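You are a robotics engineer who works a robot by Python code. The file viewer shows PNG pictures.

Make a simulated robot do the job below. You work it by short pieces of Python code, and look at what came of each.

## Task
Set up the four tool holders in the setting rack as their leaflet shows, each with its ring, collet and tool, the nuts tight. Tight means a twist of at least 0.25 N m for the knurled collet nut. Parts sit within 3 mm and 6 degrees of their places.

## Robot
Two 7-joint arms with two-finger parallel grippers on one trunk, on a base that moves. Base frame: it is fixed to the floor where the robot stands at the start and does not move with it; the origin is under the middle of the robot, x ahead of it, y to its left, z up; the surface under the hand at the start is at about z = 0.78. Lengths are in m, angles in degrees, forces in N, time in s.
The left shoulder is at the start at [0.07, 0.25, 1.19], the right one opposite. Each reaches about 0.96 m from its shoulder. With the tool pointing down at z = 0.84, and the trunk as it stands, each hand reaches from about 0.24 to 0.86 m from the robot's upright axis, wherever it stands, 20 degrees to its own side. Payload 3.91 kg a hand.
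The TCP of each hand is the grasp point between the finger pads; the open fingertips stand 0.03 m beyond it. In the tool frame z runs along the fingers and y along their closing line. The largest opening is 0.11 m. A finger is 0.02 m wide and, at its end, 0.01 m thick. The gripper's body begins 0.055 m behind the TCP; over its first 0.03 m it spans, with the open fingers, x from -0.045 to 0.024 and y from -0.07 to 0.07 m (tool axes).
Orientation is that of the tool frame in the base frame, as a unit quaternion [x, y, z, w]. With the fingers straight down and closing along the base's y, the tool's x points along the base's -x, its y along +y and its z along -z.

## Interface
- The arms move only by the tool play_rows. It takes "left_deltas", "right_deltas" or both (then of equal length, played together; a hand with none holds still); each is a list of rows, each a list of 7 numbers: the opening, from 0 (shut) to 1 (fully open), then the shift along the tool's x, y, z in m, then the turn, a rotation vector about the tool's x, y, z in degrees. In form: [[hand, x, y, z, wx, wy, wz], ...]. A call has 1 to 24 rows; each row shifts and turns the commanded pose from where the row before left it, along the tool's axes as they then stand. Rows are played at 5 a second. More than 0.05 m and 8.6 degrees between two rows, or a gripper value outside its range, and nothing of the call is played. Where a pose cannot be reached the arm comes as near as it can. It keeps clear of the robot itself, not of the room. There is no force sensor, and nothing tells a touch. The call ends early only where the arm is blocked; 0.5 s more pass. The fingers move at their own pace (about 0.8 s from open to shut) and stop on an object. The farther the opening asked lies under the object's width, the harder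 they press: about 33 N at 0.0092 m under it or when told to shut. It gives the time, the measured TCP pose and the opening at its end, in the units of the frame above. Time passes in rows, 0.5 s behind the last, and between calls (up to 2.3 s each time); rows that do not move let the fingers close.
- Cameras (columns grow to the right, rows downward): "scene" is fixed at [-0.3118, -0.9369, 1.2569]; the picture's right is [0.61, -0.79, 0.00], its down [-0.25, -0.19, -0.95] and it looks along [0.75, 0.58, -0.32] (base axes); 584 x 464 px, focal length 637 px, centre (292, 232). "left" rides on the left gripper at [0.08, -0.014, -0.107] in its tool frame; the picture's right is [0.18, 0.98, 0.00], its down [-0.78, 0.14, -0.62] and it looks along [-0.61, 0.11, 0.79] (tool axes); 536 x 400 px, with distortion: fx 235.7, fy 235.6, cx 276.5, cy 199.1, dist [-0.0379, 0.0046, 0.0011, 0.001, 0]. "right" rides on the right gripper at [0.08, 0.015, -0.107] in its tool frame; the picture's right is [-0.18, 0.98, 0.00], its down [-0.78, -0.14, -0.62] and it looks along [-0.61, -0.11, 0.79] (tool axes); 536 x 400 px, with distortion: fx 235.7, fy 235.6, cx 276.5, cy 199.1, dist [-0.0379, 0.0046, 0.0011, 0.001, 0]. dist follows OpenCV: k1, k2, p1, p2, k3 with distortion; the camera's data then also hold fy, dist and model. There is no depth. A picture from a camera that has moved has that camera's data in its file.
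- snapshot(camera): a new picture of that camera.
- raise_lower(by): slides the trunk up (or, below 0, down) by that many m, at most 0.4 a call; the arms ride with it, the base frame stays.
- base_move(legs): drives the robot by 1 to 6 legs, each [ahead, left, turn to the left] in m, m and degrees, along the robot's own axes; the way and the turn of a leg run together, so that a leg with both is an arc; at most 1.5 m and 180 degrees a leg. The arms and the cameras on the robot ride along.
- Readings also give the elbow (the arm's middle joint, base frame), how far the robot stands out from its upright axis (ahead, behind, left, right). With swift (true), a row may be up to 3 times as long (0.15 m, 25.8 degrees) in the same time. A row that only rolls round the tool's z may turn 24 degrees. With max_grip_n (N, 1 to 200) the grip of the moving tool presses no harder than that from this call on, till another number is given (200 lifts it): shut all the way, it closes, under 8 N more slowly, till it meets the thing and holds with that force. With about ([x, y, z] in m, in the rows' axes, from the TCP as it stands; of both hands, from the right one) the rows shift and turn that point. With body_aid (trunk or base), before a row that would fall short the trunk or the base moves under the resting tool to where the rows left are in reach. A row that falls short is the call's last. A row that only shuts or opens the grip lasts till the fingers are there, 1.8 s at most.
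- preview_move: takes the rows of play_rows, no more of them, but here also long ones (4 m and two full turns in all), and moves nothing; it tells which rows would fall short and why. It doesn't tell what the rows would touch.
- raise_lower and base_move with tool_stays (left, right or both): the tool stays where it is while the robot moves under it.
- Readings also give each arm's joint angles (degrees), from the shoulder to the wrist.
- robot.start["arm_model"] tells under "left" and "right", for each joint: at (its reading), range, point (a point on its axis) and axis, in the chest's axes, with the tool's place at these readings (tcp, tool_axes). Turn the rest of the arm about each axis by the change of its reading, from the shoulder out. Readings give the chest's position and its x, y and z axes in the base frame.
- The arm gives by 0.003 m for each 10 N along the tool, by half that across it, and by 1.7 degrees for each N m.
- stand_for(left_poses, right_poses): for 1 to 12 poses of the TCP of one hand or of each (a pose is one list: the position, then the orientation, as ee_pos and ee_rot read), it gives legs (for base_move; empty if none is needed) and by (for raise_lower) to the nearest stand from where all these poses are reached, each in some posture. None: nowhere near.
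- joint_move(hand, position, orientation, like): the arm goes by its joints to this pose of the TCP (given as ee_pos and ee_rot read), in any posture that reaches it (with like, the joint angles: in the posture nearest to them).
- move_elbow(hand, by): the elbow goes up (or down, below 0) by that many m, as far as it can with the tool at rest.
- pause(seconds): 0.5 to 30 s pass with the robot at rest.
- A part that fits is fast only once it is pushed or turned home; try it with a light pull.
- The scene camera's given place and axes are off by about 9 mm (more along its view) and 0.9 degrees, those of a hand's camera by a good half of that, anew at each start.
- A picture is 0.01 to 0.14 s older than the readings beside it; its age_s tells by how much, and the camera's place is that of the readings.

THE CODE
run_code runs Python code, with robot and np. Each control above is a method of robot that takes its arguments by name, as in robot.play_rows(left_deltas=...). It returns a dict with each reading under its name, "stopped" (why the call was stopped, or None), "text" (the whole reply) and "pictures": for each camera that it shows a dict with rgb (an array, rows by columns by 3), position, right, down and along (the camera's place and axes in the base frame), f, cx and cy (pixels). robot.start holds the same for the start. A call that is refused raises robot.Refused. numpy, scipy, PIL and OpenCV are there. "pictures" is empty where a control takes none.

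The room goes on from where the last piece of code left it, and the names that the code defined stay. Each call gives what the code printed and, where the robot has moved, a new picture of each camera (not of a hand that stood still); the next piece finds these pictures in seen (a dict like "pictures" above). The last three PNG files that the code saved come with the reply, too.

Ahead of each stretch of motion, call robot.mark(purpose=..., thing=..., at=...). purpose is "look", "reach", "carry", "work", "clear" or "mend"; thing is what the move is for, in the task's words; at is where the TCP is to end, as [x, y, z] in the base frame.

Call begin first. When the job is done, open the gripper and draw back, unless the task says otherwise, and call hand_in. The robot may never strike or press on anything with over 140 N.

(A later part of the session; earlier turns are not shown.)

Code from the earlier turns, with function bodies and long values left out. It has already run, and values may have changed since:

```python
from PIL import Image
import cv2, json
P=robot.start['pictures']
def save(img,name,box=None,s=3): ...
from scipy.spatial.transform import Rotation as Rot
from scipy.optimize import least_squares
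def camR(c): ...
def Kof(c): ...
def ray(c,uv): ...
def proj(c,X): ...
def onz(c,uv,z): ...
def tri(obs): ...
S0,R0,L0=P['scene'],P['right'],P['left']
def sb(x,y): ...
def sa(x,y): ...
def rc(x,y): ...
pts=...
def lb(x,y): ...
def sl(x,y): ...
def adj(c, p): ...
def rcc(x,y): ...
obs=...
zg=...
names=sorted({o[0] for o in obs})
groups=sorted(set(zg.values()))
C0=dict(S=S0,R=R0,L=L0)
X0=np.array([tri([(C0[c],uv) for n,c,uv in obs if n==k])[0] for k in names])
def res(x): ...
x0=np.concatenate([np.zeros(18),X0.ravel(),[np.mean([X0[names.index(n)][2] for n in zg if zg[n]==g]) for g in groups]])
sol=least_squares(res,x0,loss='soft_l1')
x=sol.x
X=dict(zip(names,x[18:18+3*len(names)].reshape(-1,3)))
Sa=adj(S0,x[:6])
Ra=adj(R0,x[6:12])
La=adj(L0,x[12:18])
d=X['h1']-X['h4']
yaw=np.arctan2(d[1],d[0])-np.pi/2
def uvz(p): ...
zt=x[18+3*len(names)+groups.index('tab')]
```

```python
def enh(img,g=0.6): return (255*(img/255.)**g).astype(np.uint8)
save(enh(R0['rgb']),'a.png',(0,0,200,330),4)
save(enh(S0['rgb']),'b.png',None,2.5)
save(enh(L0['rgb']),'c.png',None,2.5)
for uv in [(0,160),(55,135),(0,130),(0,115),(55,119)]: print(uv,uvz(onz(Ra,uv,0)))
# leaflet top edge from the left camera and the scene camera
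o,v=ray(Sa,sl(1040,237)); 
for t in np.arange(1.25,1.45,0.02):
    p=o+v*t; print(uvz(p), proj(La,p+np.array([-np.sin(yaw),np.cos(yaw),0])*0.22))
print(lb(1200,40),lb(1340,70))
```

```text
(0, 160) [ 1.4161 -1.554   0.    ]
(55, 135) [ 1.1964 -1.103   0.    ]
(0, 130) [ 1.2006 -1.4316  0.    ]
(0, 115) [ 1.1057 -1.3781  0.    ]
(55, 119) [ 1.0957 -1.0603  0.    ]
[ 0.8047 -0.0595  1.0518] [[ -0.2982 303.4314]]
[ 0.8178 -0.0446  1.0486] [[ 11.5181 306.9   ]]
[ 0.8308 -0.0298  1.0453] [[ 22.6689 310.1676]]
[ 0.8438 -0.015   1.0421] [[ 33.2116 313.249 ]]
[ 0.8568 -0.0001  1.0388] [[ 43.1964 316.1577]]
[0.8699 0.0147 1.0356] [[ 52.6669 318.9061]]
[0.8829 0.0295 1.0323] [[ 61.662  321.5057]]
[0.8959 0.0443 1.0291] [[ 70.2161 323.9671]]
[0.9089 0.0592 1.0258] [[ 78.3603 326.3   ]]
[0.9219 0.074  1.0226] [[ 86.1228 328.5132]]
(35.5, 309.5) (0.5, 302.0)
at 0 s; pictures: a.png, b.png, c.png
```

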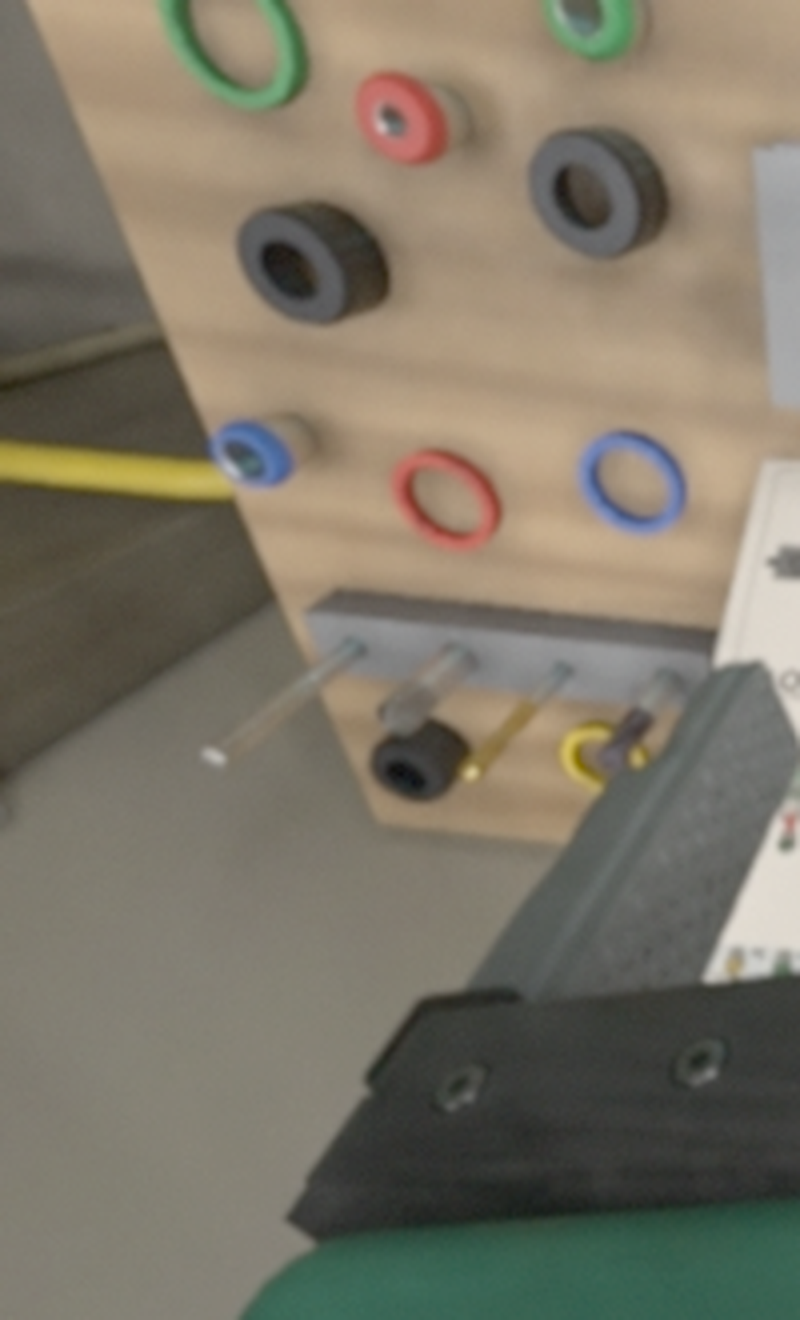

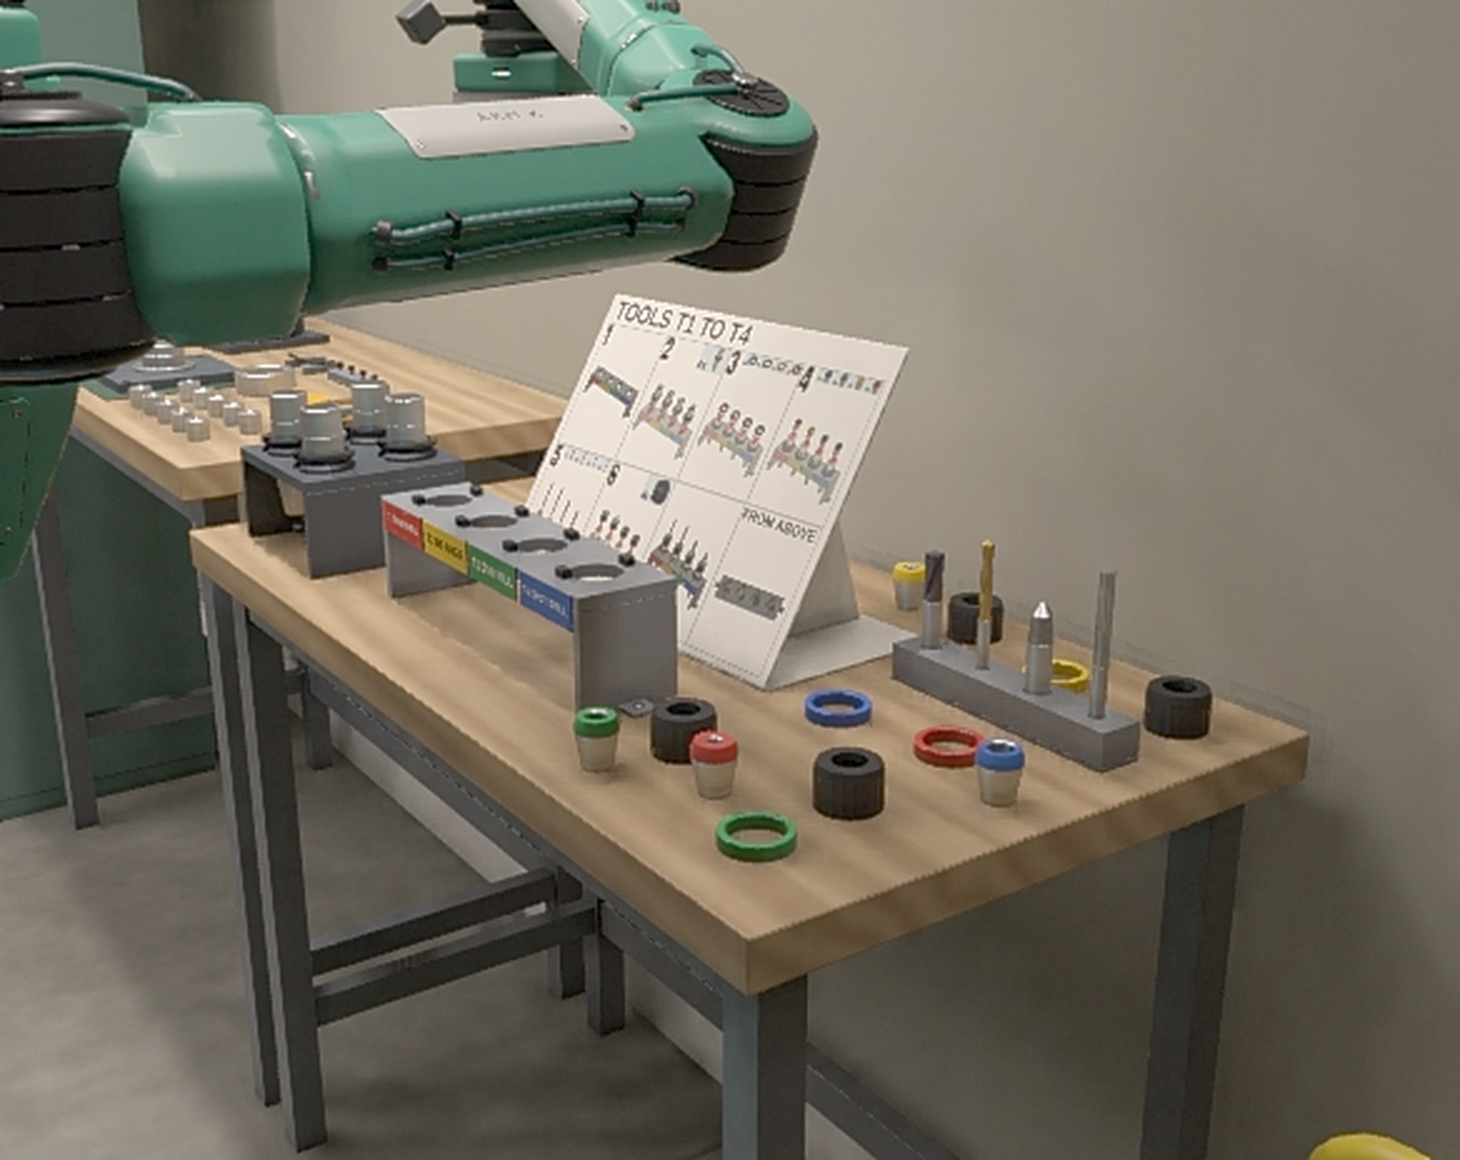

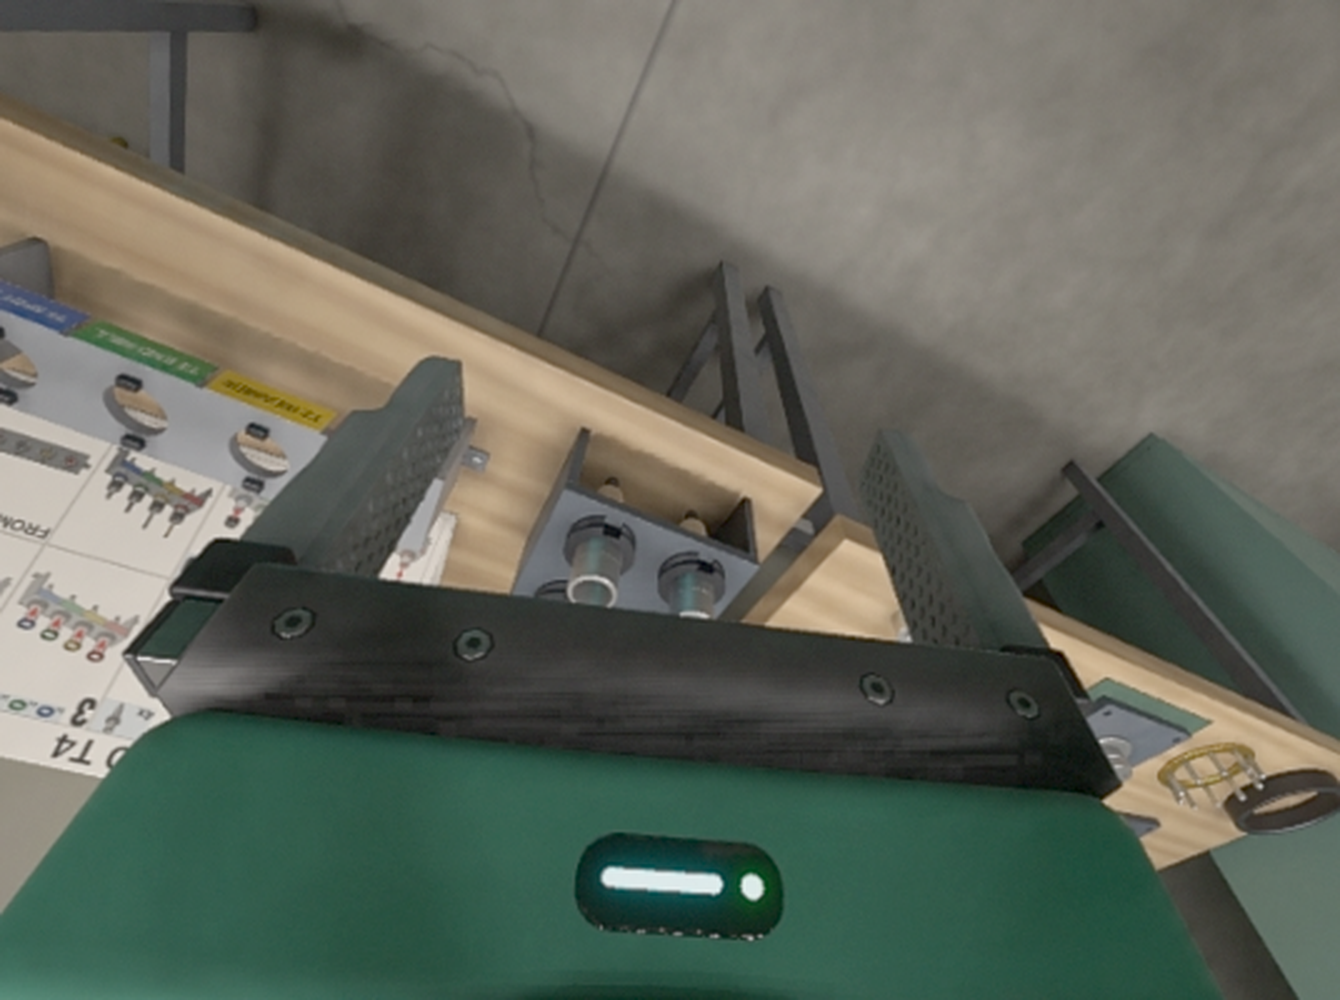

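```python
AM=robot.start['arm_model']
for uv in [(0,96),(40,82)]: print(uv,uvz(onz(Ra,uv,0)),uvz(onz(Ra,uv,0.08)))
def fk(h,q):
    m=AM[h]; R=np.eye(3); t=np.zeros(3); J=[]
    for i in range(7):
        a=np.array(m['axis'][i]);a=a/np.linalg.norm(a); p=np.array(m['point'][i])
        J.append(R@p+t)
        Ri=Rot.from_rotvec(a*np.radians(q[i]-m['at'][i])).as_matrix()
        t=R@(p-Ri@p)+t; R=R@Ri
    return R@np.array(m['tcp'])+t, R@np.array(m['tool_axes']).T, np.array(J)
Ryaw=Rot.from_euler('z',yaw).as_matrix()
def W(p): return Ryaw@np.array(p,float)       # bench frame -> base frame
RD=np.diag([-1.,1,-1])
def ori(psi=0,tilt=0):
    # hand down, camera toward the robot at psi=0 (bench frame); tilt about the closing line, >0 leans the wrist toward the camera's side
    return Rot.from_euler('z',psi,degrees=True).as_matrix()@RD@Rot.from_euler('y',-tilt,degrees=True).as_matrix()
def ik(h,p,R,q0,ez=None):
    lo,hi=np.array(AM[h]['range']).T
    def f(q):
        P_,R_,J=fk(h,q)
        r=[(P_-p)*1000,Rot.from_matrix(R.T@R_).as_rotvec()*200,(q-q0)*0.002]
        if ez is not None: r.append([(J[3][2]-ez)*5])
        return np.concatenate(r)
    s=least_squares(f,np.clip(q0,lo+.1,hi-.1),bounds=(lo,hi))
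    return s.x,np.linalg.norm(s.fun[:6])
def segd(a,b,pts):
    t=np.clip((pts-a)@(b-a)/((b-a)@(b-a)),0,1); return np.linalg.norm(pts-a-t[:,None]*(b-a),axis=1).min()
leaf=np.array([[0.696+0.139*s,v,0.782+0.262*s] for s in np.linspace(0,1,30) for v in np.linspace(-0.025,0.41,45)])
print(ori(90,45))
for stand in [(0.20,0.06,1.19),(0.22,0.04,1.25)]:
  print(stand); ch=np.array(stand)+[0.0047,0,0]
  for n,h,p,R in [('ycol45','right',(0.928,0.06,0.835),ori(90,45)),('ycol30','right',(0.928,0.06,0.835),ori(90,30)),('nutD0','right',(0.923,-0.027,0.82),ori(90,0)),('nutD20','right',(0.923,-0.035,0.82),ori(90,20)),
     ('nutC','right',(0.908,-0.26,0.82),ori(0)),('yring','right',(0.903,-0.143,0.815),ori(0)),('gcol','right',(0.514,-0.07,0.835),ori(0)),('gring','right',(0.536,-0.234,0.815),ori(0)),
     ('h1R','right',(0.591,0.331,1.08),ori(0)),('h1R45','right',(0.591,0.331,0.98),ori(45)),('h4R','right',(0.591,0.06,1.08),ori(0)),('h4L','left',(0.591,0.06,1.05),ori(0)),('h1L','left',(0.591,0.331,1.05),ori(0)),('hBL','left',(0.637,0.61,0.94),ori(0))]:
    q,e=ik(h,np.array(p)-ch,R,np.array(AM[h]['at']),ez=-0.05)
    _,_,J=fk(h,q); J=J+ch
    print(n,q.round(0),round(e,1),'elbow',J[3].round(2),'forearm-leaflet',round(segd(J[3],J[5],leaf),3))
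```

```text
(0, 96) [ 0.9956 -1.3167  0.    ] [ 0.9654 -1.2256  0.08  ]
(40, 82) [ 0.8998 -1.0561  0.    ] [ 0.8756 -0.9814  0.08  ]
[[-0.     -1.      0.    ]
 [-0.7071  0.      0.7071]
 [-0.7071  0.     -0.7071]]
(0.2, 0.06, 1.19)
ycol45 [  81.   14. -113.   54.  149.  -45.  -81.] 0.0 elbow [ 0.66 -0.27  1.13] forearm-leaflet 0.104
ycol30 [  82.   12. -109.   55.  124.  -51.  -62.] 0.0 elbow [ 0.66 -0.26  1.13] forearm-leaflet 0.069
nutD0 [  83.   12. -108.   57.   95.  -70.  -45.] 0.0 elbow [ 0.66 -0.26  1.14] forearm-leaflet 0.061
nutD20 [  82.   20. -108.   60.  112.  -56.  -58.] 0.0 elbow [ 0.65 -0.31  1.13] forearm-leaflet 0.118
nutC [  81.   37. -104.   66.   91.  -70.   30.] 0.0 elbow [ 0.6  -0.42  1.14] forearm-leaflet 0.248
yring [  82.   27. -106.   68.   91.  -69.   42.] 0.0 elbow [ 0.63 -0.36  1.14] forearm-leaflet 0.142
gcol [  82.   36. -118.  137.   61.  -74.  107.] 0.0 elbow [ 0.6  -0.41  1.14] forearm-leaflet 0.278
gring [  73.   70. -110.  136.   59.  -71.   73.] 0.0 elbow [ 0.42 -0.56  1.14] forearm-leaflet 0.323
h1R [  82.  -23.  -72.   79.   79. -109.   99.] 0.0 elbow [ 0.63 -0.02  1.15] forearm-leaflet 0.232
h1R45 [ 82. -20. -86.  81.  81. -95.  55.] 0.0 elbow [ 0.64 -0.04  1.14] forearm-leaflet 0.221
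h4R [  81.   16.  -69.  121.   93. -110.  104.] 0.0 elbow [ 0.66 -0.28  1.14] forearm-leaflet 0.278
h4L [  81.   18.  -74.  122.   90. -106.  103.] 0.0 elbow [0.65 0.41 1.14] forearm-leaflet 0.205
h1L [  71.   64.  -59.  136.   95. -105.   71.] 0.0 elbow [0.45 0.66 1.14] forearm-leaflet 0.313
hBL [ 77.  91. -87. 109.  87. -81.  19.] 0.0 elbow [0.28 0.71 1.19] forearm-leaflet 0.294
(0.22, 0.04, 1.25)
ycol45 [  80.   10. -124.   52.  164.  -39.  -91.] 0.0 elbow [ 0.68 -0.26  1.17] forearm-leaflet 0.102
ycol30 [  82.    7. -122.   53.  137.  -42.  -67.] 0.0 elbow [ 0.68 -0.24  1.19] forearm-leaflet 0.068
nutD0 [  83.    7. -122.   55.  104.  -60.  -44.] 0.0 elbow [ 0.69 -0.24  1.19] forearm-leaflet 0.061
nutD20 [  82.   15. -121.   59.  122.  -46.  -60.] 0.0 elbow [ 0.68 -0.3   1.19] forearm-leaflet 0.117
nutC [  82.   34. -116.   67.   96.  -60.   33.] 0.0 elbow [ 0.63 -0.42  1.19] forearm-leaflet 0.248
yring [  83.   23. -119.   67.   96.  -59.   44.] 0.0 elbow [ 0.66 -0.35  1.19] forearm-leaflet 0.142
gcol [  83.   25. -131.  133.   54.  -64.  118.] 0.0 elbow [ 0.66 -0.37  1.2 ] forearm-leaflet 0.278
gring [  78.   60. -129.  132.   49.  -61.   86.] 0.0 elbow [ 0.5  -0.55  1.2 ] forearm-leaflet 0.323
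h1R [ 93. -23. -90.  79.  93. -89. 102.] 1.6 elbow [ 0.65 -0.04  1.27] forearm-leaflet 0.294
h1R45 [ 75. -23. -90.  78.  75. -93.  55.] 0.4 elbow [ 0.64 -0.04  1.16] forearm-leaflet 0.227
h4R [  82.   15.  -80.  123.   88. -101.  107.] 0.0 elbow [ 0.68 -0.29  1.2 ] forearm-leaflet 0.291
h4L [ 82.  22. -84. 127.  85. -97. 105.] 0.0 elbow [0.66 0.42 1.2 ] forearm-leaflet 0.231
h1L [ 66.  71. -66. 140.  86. -96.  67.] 0.0 elbow [0.43 0.66 1.2 ] forearm-leaflet 0.313
hBL [ 101.   92. -119.  108.   84.  -73.   16.] 0.0 elbow [0.29 0.69 1.24] forearm-leaflet 0.294
at 0 s; pictures: none, as the robot has not moved
```

```python
for uv in [(330/2.5,770/2.5),(640/2.5,1020/2.5),(720/2.5,1092/2.5)]: print(uvz(onz(Sa,uv,0)))
LOG=[]   # every picture with the readings beside it
def keep(pics,rd,tag):
    for k,c in pics.items(): LOG.append(dict(cam=k,c=c,tag=tag,rd={a:b for a,b in rd.items() if a not in('pictures','text','arm_model')}))
keep(P,robot.start,'start')
robot.mark(purpose='reach',thing='tool holders',at=[0.703,0.236,1.154])
r=robot.base_move(legs=[[0.201,0.050,-17.5]])
print(r['text']); print(r['pictures'].keys())
```

```text
[0.9488 1.7016 0.    ]
[0.9889 0.6606 0.    ]
[0.9869 0.4622 0.    ]
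time: 2.4
left_ee_pos: [0.7001, 0.2404, 1.1545]
left_ee_rot: [0.152, 0.988, 0.0, 0.0]
left_gripper_width: 0.1099
left_joint angles: [82.6, 72.0, -52.9, 126.5, 107.0, -115.2, 57.5]
left_elbow: [0.5876, 0.5579, 1.1835]
right_ee_pos: [0.7742, -0.1993, 1.1714]
right_ee_rot: [0.151, 0.989, -0.001, -0.001]
right_gripper_width: 0.1095
right_joint angles: [90.9, 15.9, -64.8, 83.7, 87.9, -115.4, 67.5]
right_elbow: [0.5402, -0.4448, 1.2055]
trunk travel left (down, up): [-0.625, 0.315]
robot x, y, heading: [0.204, 0.0148, -17.3]
stands out: [0.663, 0.29, 0.708, 0.423]
chest position: [0.2086, 0.02, 1.1889]
chest axes: [[0.9543, -0.2988, -0.0035], [0.2988, 0.9543, -0.0014], [0.0037, 0.0003, 1.0]]
dict_keys([])
at 2 s; pictures: scene, right, left
```

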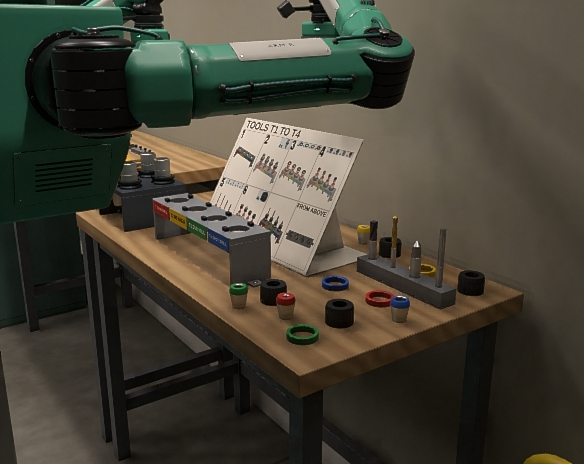

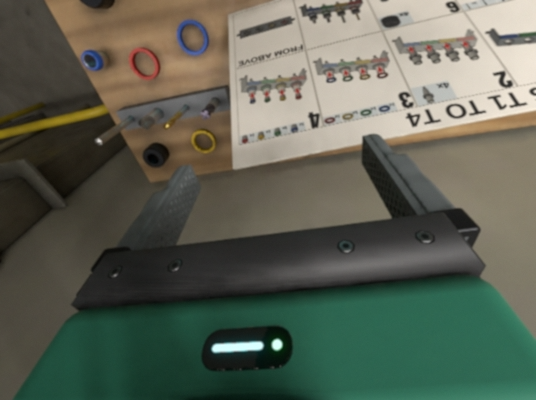

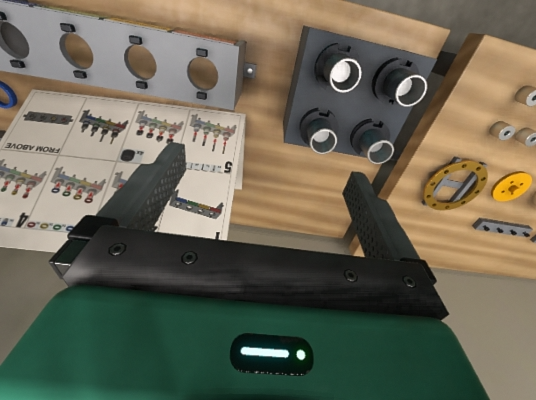

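```python
def shot(cam,n=4,tag=''):
    rs=[robot.snapshot(camera=cam) for i in range(n)]
    c=dict(rs[-1]['pictures'][cam]); c['rgb']=np.mean([q['pictures'][cam]['rgb'] for q in rs],0).round().astype(np.uint8)
    c['rd']={a:b for a,b in rs[-1].items() if a not in('pictures','text')}
    LOG.append(dict(cam=cam,c=c,tag=tag,rd=c['rd']))
    return c
L1=shot('left',tag='stand');R1=shot('right',tag='stand')
print(L1['rd']); print({a:b for a,b in L1.items() if a not in('rgb','rd')})
print({a:b for a,b in seen['left'].items() if a not in('rgb','rd')})
save(enh(L1['rgb'],.7),'a.png',(275,15,445,185),7)
save(np.ascontiguousarray(L1['rgb'][::-1,::-1]),'b.png',(280,140,536,320),6)
save(np.ascontiguousarray(R1['rgb'][::-1,::-1]),'c.png',(0,215,460,400),3.5)
```

```text
{'stopped': None, 'taken': ''}
{'position': array([0.6185, 0.2485, 1.2615]), 'right': array([ 0.1238,  0.9923, -0.0008]), 'down': array([ 0.7828, -0.0972,  0.6146]), 'along': array([ 0.6098, -0.0767, -0.7888]), 'f': 235.7, 'cx': 276.5, 'cy': 199.1, 'fy': 235.6, 'dist': array([-0.0379,  0.0046,  0.0011,  0.001 ,  0.    ]), 'model': 'radial', 'age_s': 0.051}
{'position': array([0.6185, 0.2485, 1.2615]), 'right': array([ 0.1238,  0.9923, -0.0008]), 'down': array([ 0.7828, -0.0972,  0.6146]), 'along': array([ 0.6098, -0.0767, -0.7888]), 'f': 235.7, 'cx': 276.5, 'cy': 199.1, 'fy': 235.6, 'dist': array([-0.0379,  0.0046,  0.0011,  0.001 ,  0.    ]), 'model': 'radial', 'age_s': 0.051}
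at 2 s; pictures: a.png, b.png, c.png
```

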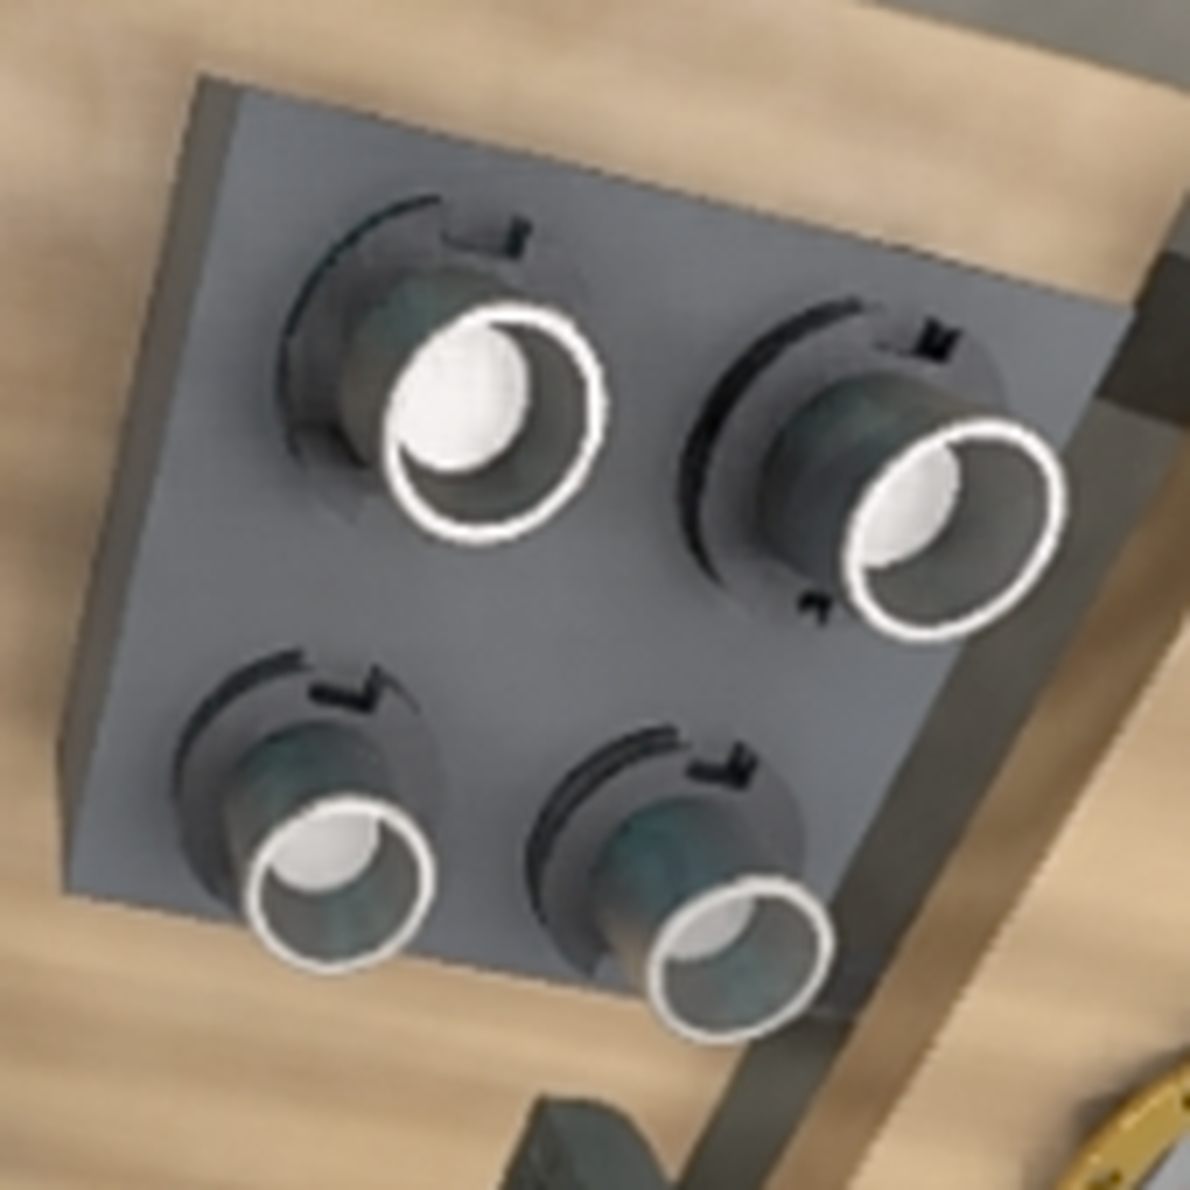

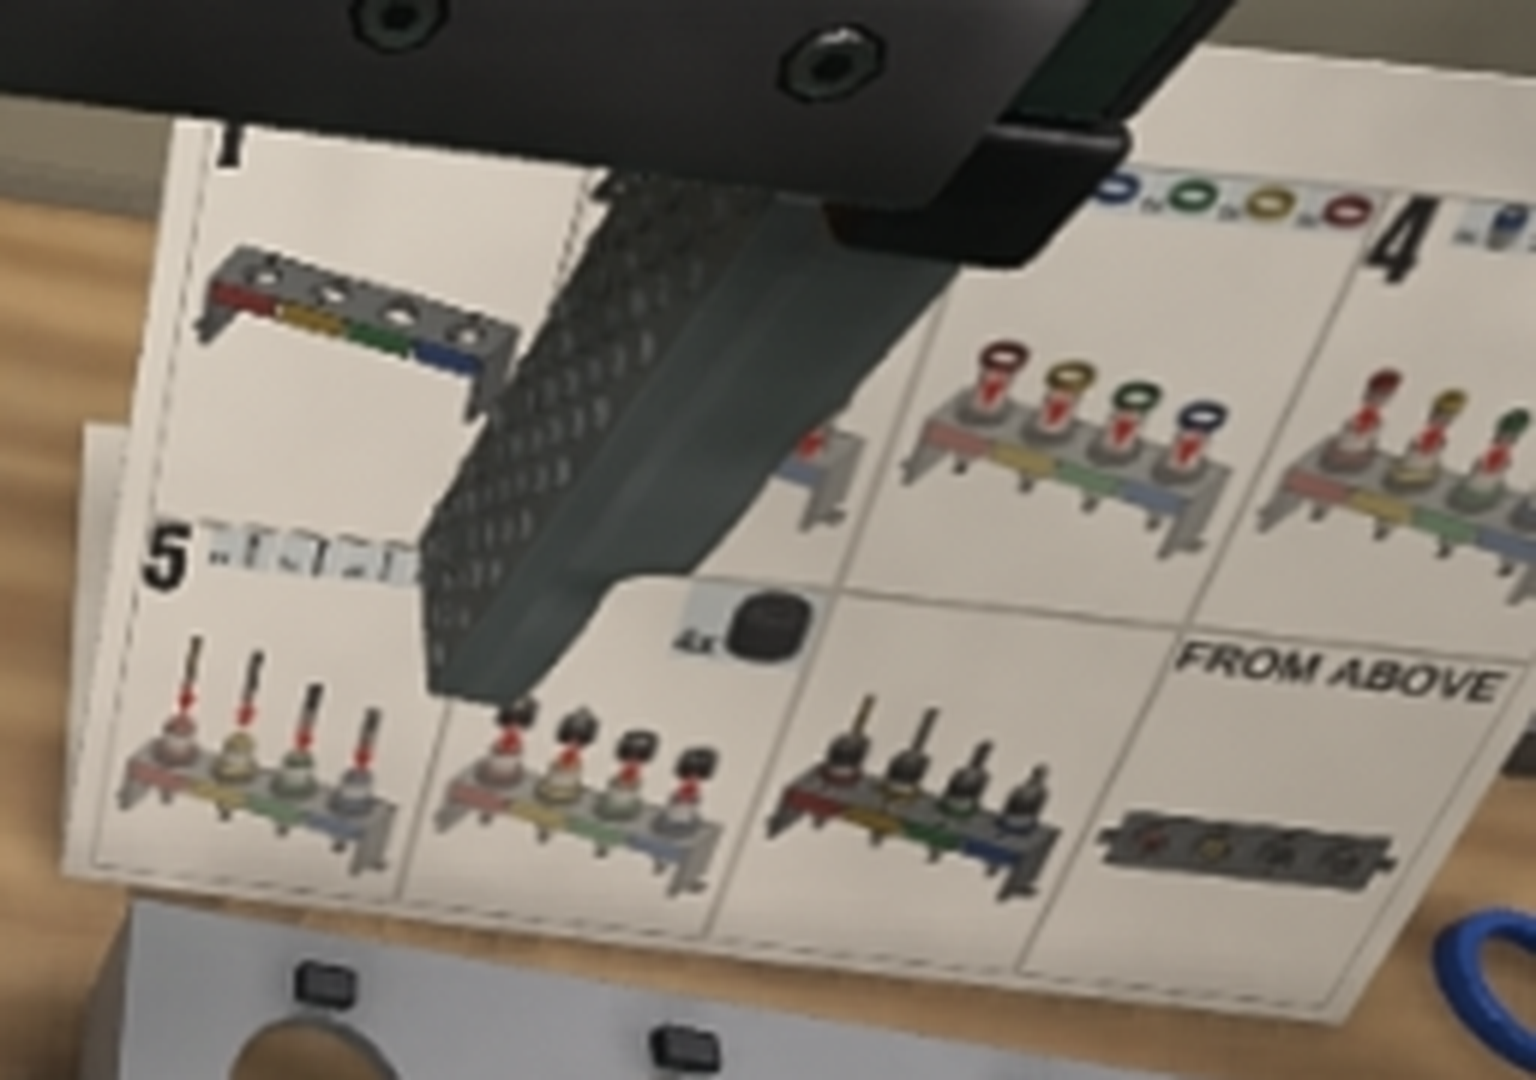

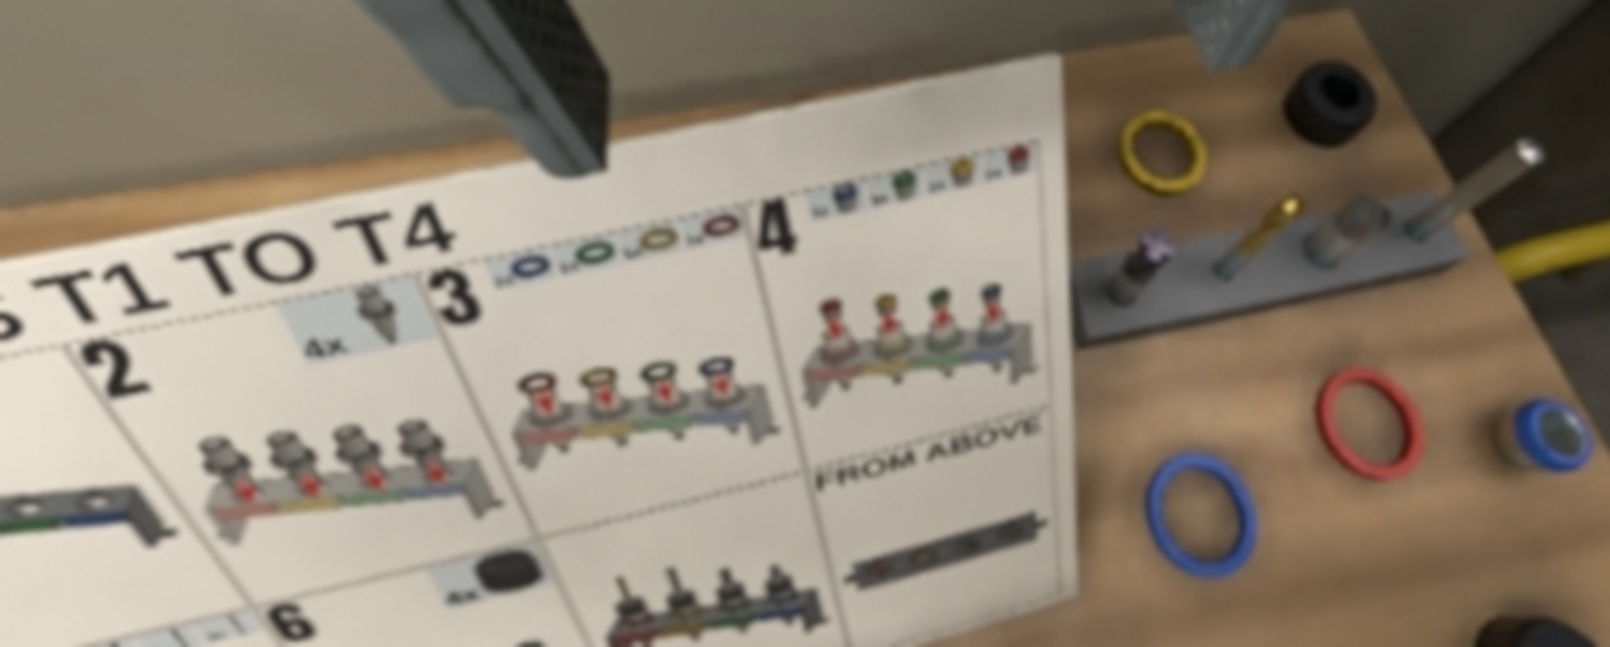

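```python
from scipy.ndimage import map_coordinates, gaussian_filter1d, gaussian_filter
CAL=dict(scene=x[:6].copy(),right=x[6:12].copy(),left=x[12:18].copy())
PIC={}  # name -> (cam, raw picture)
def reg(name,cam,c): PIC[name]=(cam,c); return name
DP={}
def cam_of(name,cal=None,dp=None):
    cam,c=PIC[name]
    p=(CAL[cam] if cal is None else cal)
    d=adj(c,p)
    e=DP.get(name,np.zeros(6)) if dp is None else dp
    d=adj(d,e)
    # into the bench frame
    for k in('position','right','down','along'): d[k]=Ryaw.T@d[k]
    return d
reg('S0','scene',S0);reg('R0','right',R0);reg('L0','left',L0);reg('L1','left',L1);reg('R1','right',R1)
def samp(img,uv):
    return np.stack([map_coordinates(img[...,k].astype(float),[uv[:,1],uv[:,0]],order=3,mode='nearest') for k in range(3)],-1)
def ortho(name,cu,cv,z,half=0.05,n=500,g=0.7,marks=()):
    c=cam_of(name); a=np.linspace(half,-half,n)
    U,V=np.meshgrid(cu+a,cv+a,indexing='ij')   # up = ahead, left = left
    uv=proj(c,np.stack([U.ravel(),V.ravel(),np.full(n*n,z)],1)).astype(np.float32).reshape(n,n,2)
    im=enh(cv2.remap(c['rgb'],uv[...,0],uv[...,1],cv2.INTER_CUBIC),g).copy()
    for (mu,mv,mr) in marks:
        cv2.circle(im,(int((half-(mv-cv))/(2*half)*(n-1)*16),int((half-(mu-cu))/(2*half)*(n-1)*16)),int(mr/(2*half)*(n-1)*16),(255,0,255),1,cv2.LINE_AA,4)
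    return im
def rays(c,uv):
    d=c.get('dist',None)
    p=cv2.undistortPoints(np.array(uv,float).reshape(-1,1,2),Kof(c),None if d is None else np.array(d))[:,0]
    v=np.c_[p,np.ones(len(p))]@camR(c).T
    return v/np.linalg.norm(v,axis=1)[:,None]
def onzs(c,uv,z):
    v=rays(c,uv);o=c['position']; return o+v*((z-o[2])/v[:,2])[:,None]
def edges(name,cu,cv,z,r,win=0.002,mode='any',ang=None,thr=6,w=None):
    c=cam_of(name); ang=np.radians(np.arange(0,360,6) if ang is None else np.array(ang))
    rr=np.linspace(r-win*1.6,r+win*1.6,65); out=[]
    Xs=np.stack([cu+np.outer(np.cos(ang),rr),cv+np.outer(np.sin(ang),rr),np.full((len(ang),65),z)],-1)
    UV=proj(c,Xs.reshape(-1,3)); I=samp(c['rgb'],UV).reshape(len(ang),65,3); UV=UV.reshape(len(ang),65,2)
    H,Wd=c['rgb'].shape[:2]
    for i in range(len(ang)):
        if UV[i].min()<1 or UV[i,:,0].max()>Wd-2 or UV[i,:,1].max()>H-2: continue
        step=np.linalg.norm(UV[i,33]-UV[i,32]); 
        G=gaussian_filter1d(I[i],max(0.4/step,0.8),axis=0,order=1)/step
        if mode=='any': s=np.linalg.norm(G,axis=1)/1.73
        elif mode=='fall': s=-G.mean(1)
        elif mode=='rise': s=G.mean(1)
        elif mode=='ridge': s=gaussian_filter1d(I[i].mean(1),max(0.5/step,.8)); s=s-0.5*(s[:4].mean()+s[-4:].mean())
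        elif mode=='w': s=G@np.array(w,float)/np.linalg.norm(w)
        k=12+np.argmax(s[12:53])
        if k in(12,52) or s[k]<thr: continue
        dk=0.5*(s[k-1]-s[k+1])/(s[k-1]-2*s[k]+s[k+1]-1e-9)
        out.append(UV[i,k]+dk*(UV[i,k+1]-UV[i,k-1])/2)
    return np.array(out).reshape(-1,2)
def fitc(name,cu,cv,z,r,fixr=False,it=3,win=0.003,**kw):
    c=cam_of(name)
    for i in range(it):
        e=edges(name,cu,cv,z,r,win=win if i==0 else max(win*0.6**i,0.0012),**kw)
        if len(e)<6: return None
        Q=onzs(c,e,z)[:,:2]
        f=lambda p:(np.linalg.norm(Q-p[:2],axis=1)-(r if fixr else p[2]))*1000
        s=least_squares(f,[cu,cv,r],loss='cauchy',f_scale=0.3,x_scale=1e-3); cu,cv=s.x[:2]; r=r if fixr else s.x[2]
    ok=np.abs(s.fun)<max(0.5,2.5*np.median(np.abs(s.fun)))
    return dict(u=cu,v=cv,r=r,z=z,e=e[ok],n=int(ok.sum()),rms=float(np.sqrt(np.mean(s.fun[ok]**2))))
def pr(n,f): print(n,'none' if f is None else '%.4f %.4f z %.4f r %.4f n %d rms %.2f'%(f['u'],f['v'],f['z'],f['r'],f['n'],f['rms']))
def tile(ims,name,cols=4):
    while len(ims)%cols: ims=ims+[np.zeros_like(ims[0])]
    Image.fromarray(np.vstack([np.hstack(ims[i:i+cols]) for i in range(0,len(ims),cols)])).save(name)
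ims=[]
for n,v in dict(h1=.331,h2=.2405,h3=.150,h4=.060).items():
    for p in('L1','R0','L0'):
        f=fitc(p,0.591,v,0.8794,0.0225,win=0.004); pr(n+p,f)
        ims.append(ortho(p,0.591,v,0.8794,n=300,marks=[(f['u'],f['v'],f['r'])] if f else []))
tile(ims,'a.png',6)
ims=[]
for n,uv in dict(FR=(275+497/7,15+422/7),FL=(275+955/7,15+530/7),BR=(275+340/7,15+885/7),BL=(275+742/7,15+960/7)).items():
    p=onzs(cam_of('L1'),[np.array(uv)-.5],0.938)[0]
    f=fitc('L1',p[0],p[1],0.938,0.0185,mode='ridge',win=0.004); pr(n,f)
    ims.append(ortho('L1',f['u'],f['v'],0.89,n=500,g=.6))
tile(ims,'b.png',2)
```

```text
h1L1 0.5934 0.3317 z 0.8794 r 0.0227 n 55 rms 0.16
h1R0 0.5920 0.3307 z 0.8794 r 0.0222 n 54 rms 0.16
h1L0 0.5859 0.3233 z 0.8794 r 0.0295 n 4 rms 0.07
h2L1 0.5930 0.2426 z 0.8794 r 0.0226 n 57 rms 0.18
h2R0 0.5917 0.2405 z 0.8794 r 0.0227 n 57 rms 0.17
h2L0 0.5888 0.2406 z 0.8794 r 0.0222 n 42 rms 0.16
h3L1 0.5926 0.1535 z 0.8794 r 0.0226 n 55 rms 0.13
h3R0 0.5919 0.1505 z 0.8794 r 0.0226 n 57 rms 0.18
h3L0 0.5882 0.1518 z 0.8794 r 0.0224 n 49 rms 0.26
h4L1 0.5923 0.0647 z 0.8794 r 0.0224 n 39 rms 0.17
h4R0 0.5920 0.0606 z 0.8794 r 0.0224 n 50 rms 0.18
h4L0 0.5880 0.0636 z 0.8794 r 0.0219 n 25 rms 0.26
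FR 0.5507 0.5217 z 0.9380 r 0.0181 n 48 rms 0.12
FL 0.5512 0.6127 z 0.9380 r 0.0180 n 58 rms 0.19
BR 0.6412 0.5211 z 0.9380 r 0.0181 n 55 rms 0.18
BL 0.6415 0.6116 z 0.9380 r 0.0181 n 56 rms 0.20
at 2 s; pictures: a.png, b.png
```

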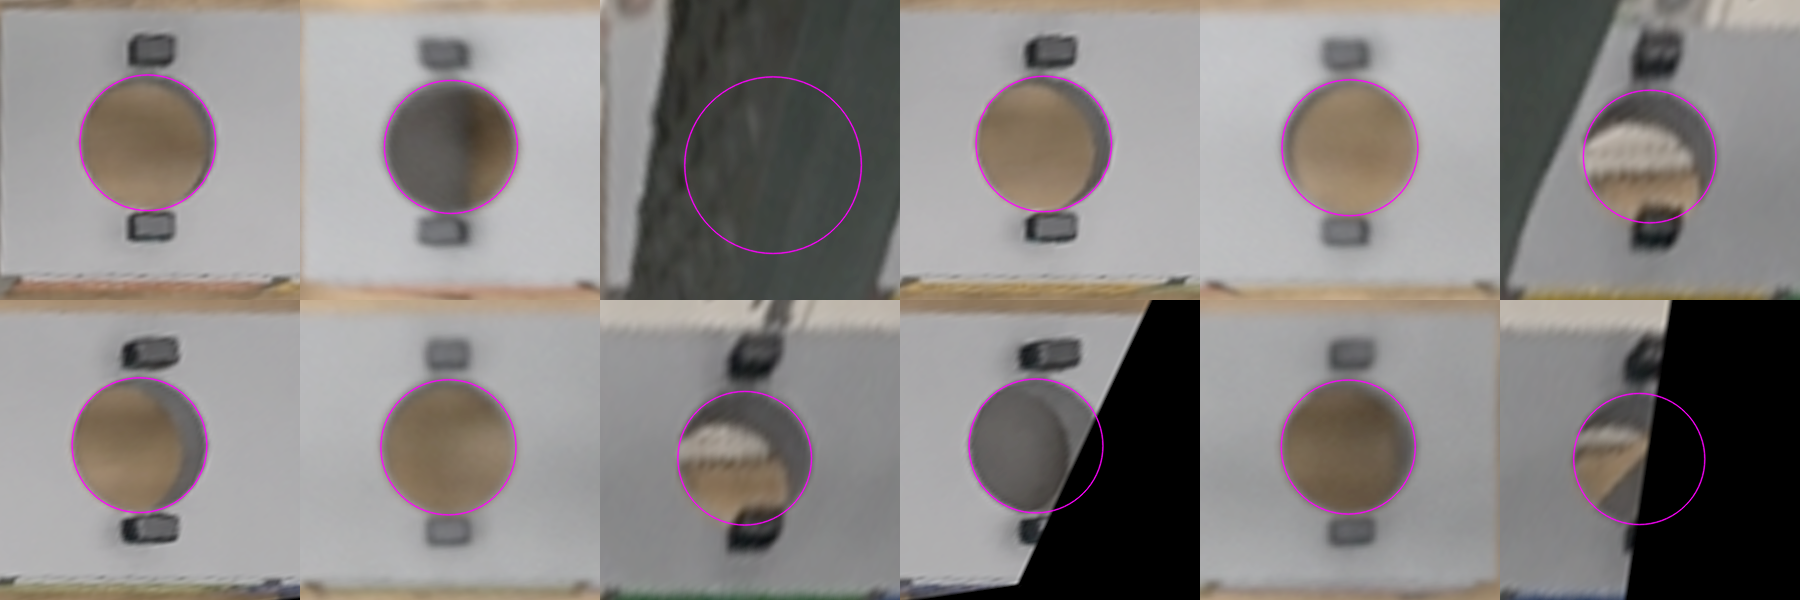

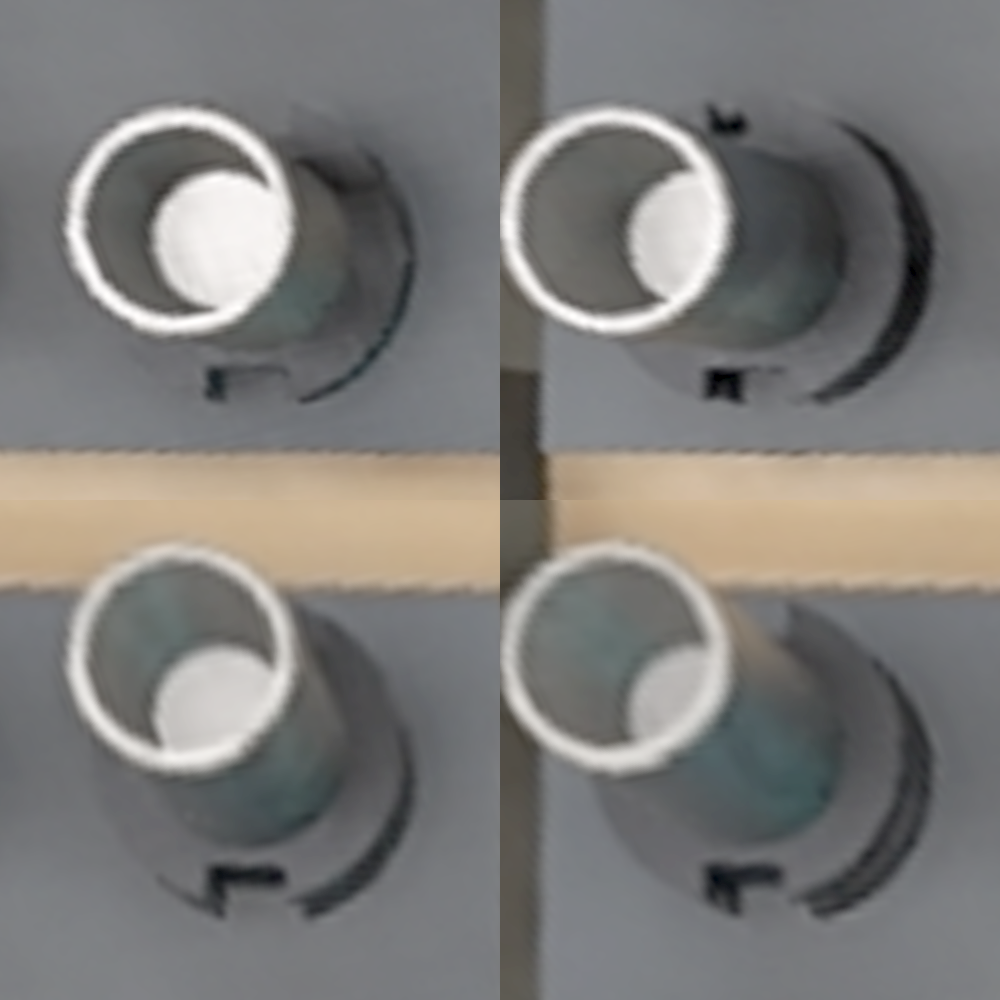

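```python
def T_of(rd,h): return np.array(rd[h+'_ee_pos']),Rot.from_quat(rd[h+'_ee_rot']).as_matrix()
for h in('left','right'):
    for nm,rd,c in(('start',robot.start,P[h]),('stand',r,dict(left=L1,right=R1)[h])):
        p,R=T_of(rd,h); print(h,nm,R.T@(c['position']-p),(R.T@camR(c)).T.ravel())
def mount(h):
    s=1 if h=='left' else -1
    R=np.array([[0.18*s,0.98,0],[-0.78,0.14*s,-0.62],[-0.61,0.11*s,0.79]]).T
    return np.array([0.08,-0.0145*s,-0.107]),R
ims=[]
for h,c in(('left',L1),('right',R1)):
    t,R=mount(h);U,_,Vt=np.linalg.svd(R);R=U@Vt
    cc=dict(c);cc['position']=t;cc['right'],cc['down'],cc['along']=R.T
    for sy in(-1,1):
        Xs=[[sx*.01,sy*y_,z_] for sx in(-1,1) for y_ in(.055,.065) for z_ in(.03,0)]
        uv=proj(cc,Xs); m=uv.mean(0).astype(int)
        im=cv2.resize(enh(c['rgb'],.6)[m[1]-40:m[1]+40,m[0]-40:m[0]+40],None,fx=9,fy=9,interpolation=cv2.INTER_CUBIC)
        for q in uv: cv2.circle(im,tuple(((q-m+40.5)*9).astype(int)),4,(255,0,255),-1)
        ims.append(im); print(h,sy,m-40)
tile(ims,'a.png',2)
```

```text
left start [ 0.0799 -0.0156 -0.108 ] [ 0.1771  0.9842  0.0006 -0.7756  0.1399 -0.6155 -0.6058  0.1086  0.7882]
left stand [ 0.0803 -0.0168 -0.107 ] [ 0.1802  0.9836  0.0008 -0.7758  0.1426 -0.6146 -0.6047  0.1101  0.7888]
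right start [ 0.0821  0.0165 -0.1073] [-0.1777  0.9841  0.0021 -0.7752 -0.1387 -0.6164 -0.6062 -0.1112  0.7875]
right stand [ 0.0802  0.015  -0.1075] [-0.1769  0.9842  0.0003 -0.7755 -0.1394 -0.6157 -0.606  -0.1091  0.7879]
left -1 [136 126]
left 1 [327 155]
right -1 [145 155]
right 1 [336 126]
at 2 s; pictures: a.png
```

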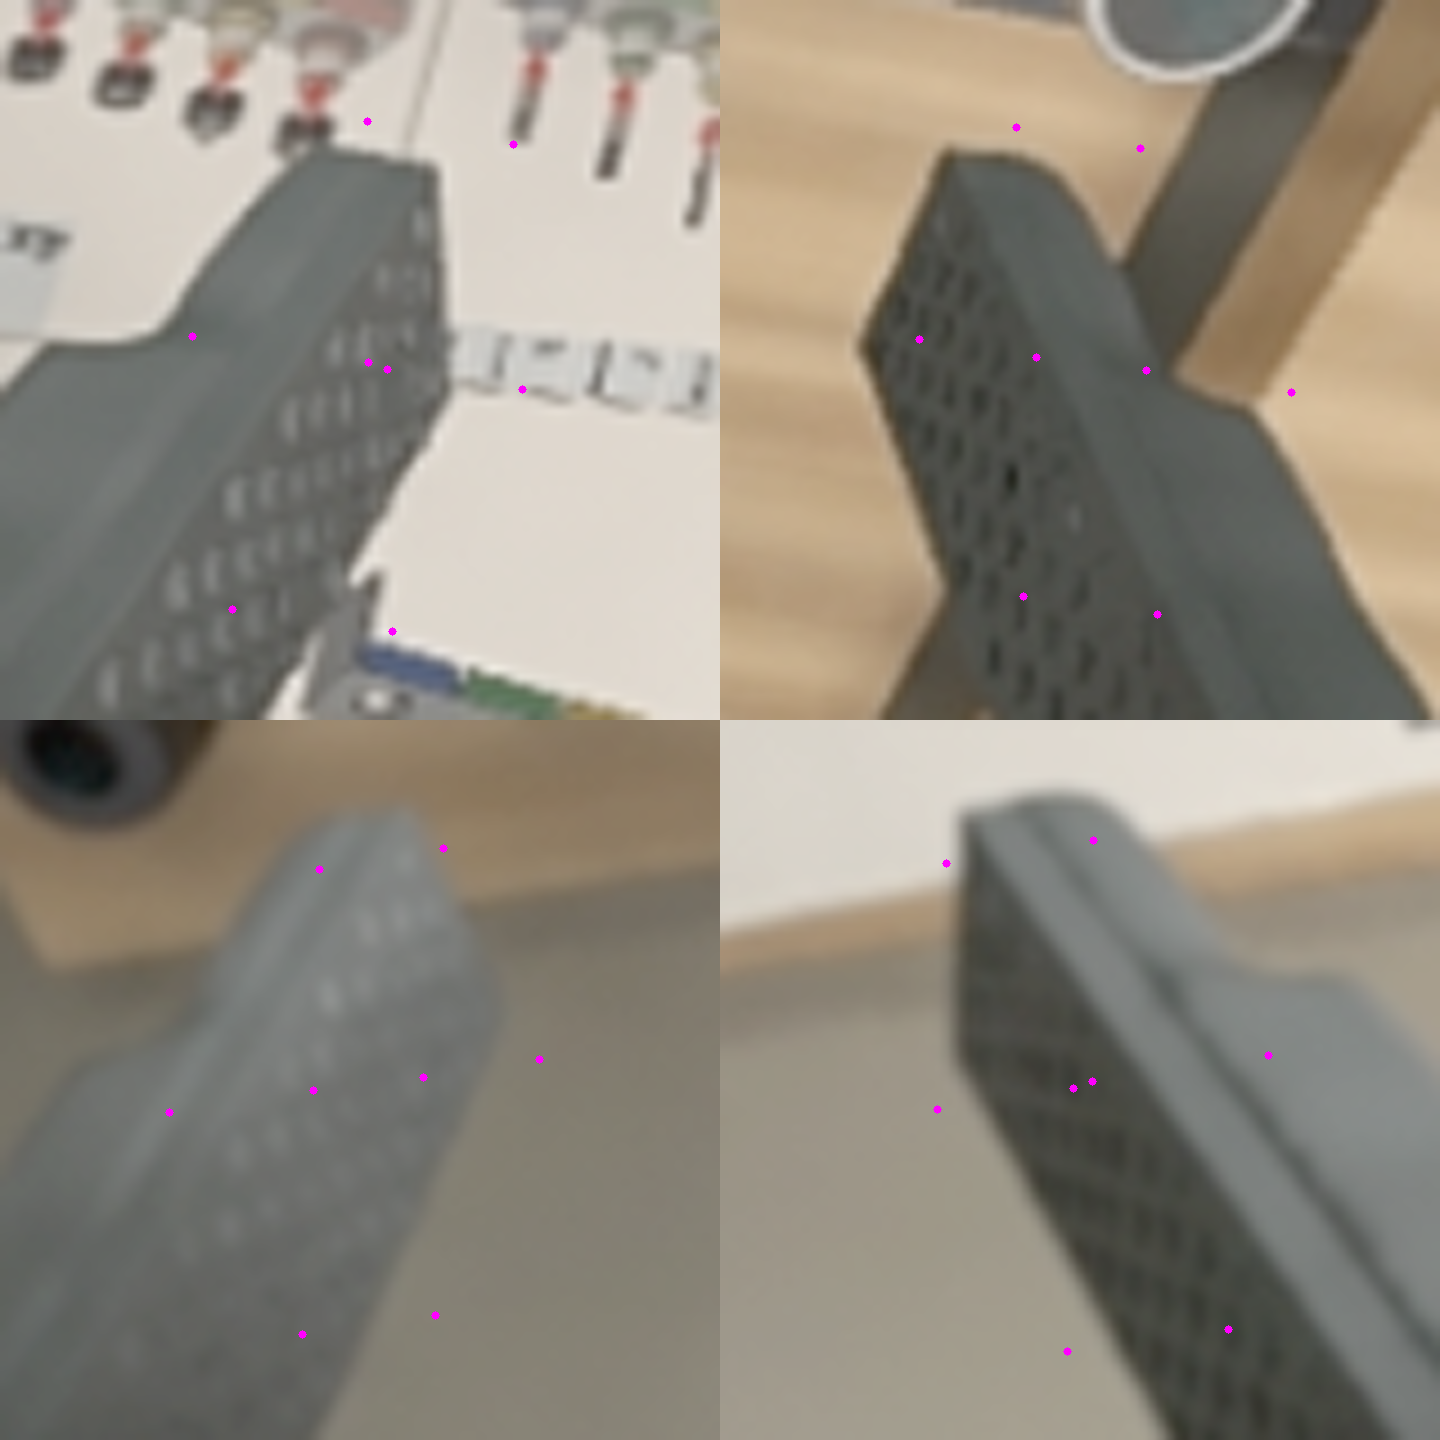

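```python
for a,b in((L0,R0),(L1,R1)):
    print(camR(a).T@(b['position']-a['position']),Rot.from_matrix(camR(a).T@camR(b)).as_rotvec(degrees=True))
for rd in(robot.start,r):
    p,R=T_of(rd,'left');p2,R2=T_of(rd,'right'); print(R.T@(p2-p), np.linalg.norm(p2-p))
print(np.linalg.norm(L0['position']-R0['position']),np.linalg.norm(L1['position']-R1['position']))
save(enh(L1['rgb'],.6),'a.png',(90,225,430,385),5)
save(enh(R1['rgb'],.6),'b.png',(100,220,450,380),5)
```

```text
[-0.3948  0.1146  0.0696] [ -0.0347 -12.6596  16.0468]
[-0.3959  0.1162  0.0688] [  0.0275 -12.6531  16.0547]
[-0.2032 -0.3971 -0.0166] 0.44636430188804305
[-0.2028 -0.3971 -0.0169] 0.4462202483079404
0.4169727209302786 0.4182748139680418
at 2 s; pictures: a.png, b.png
```

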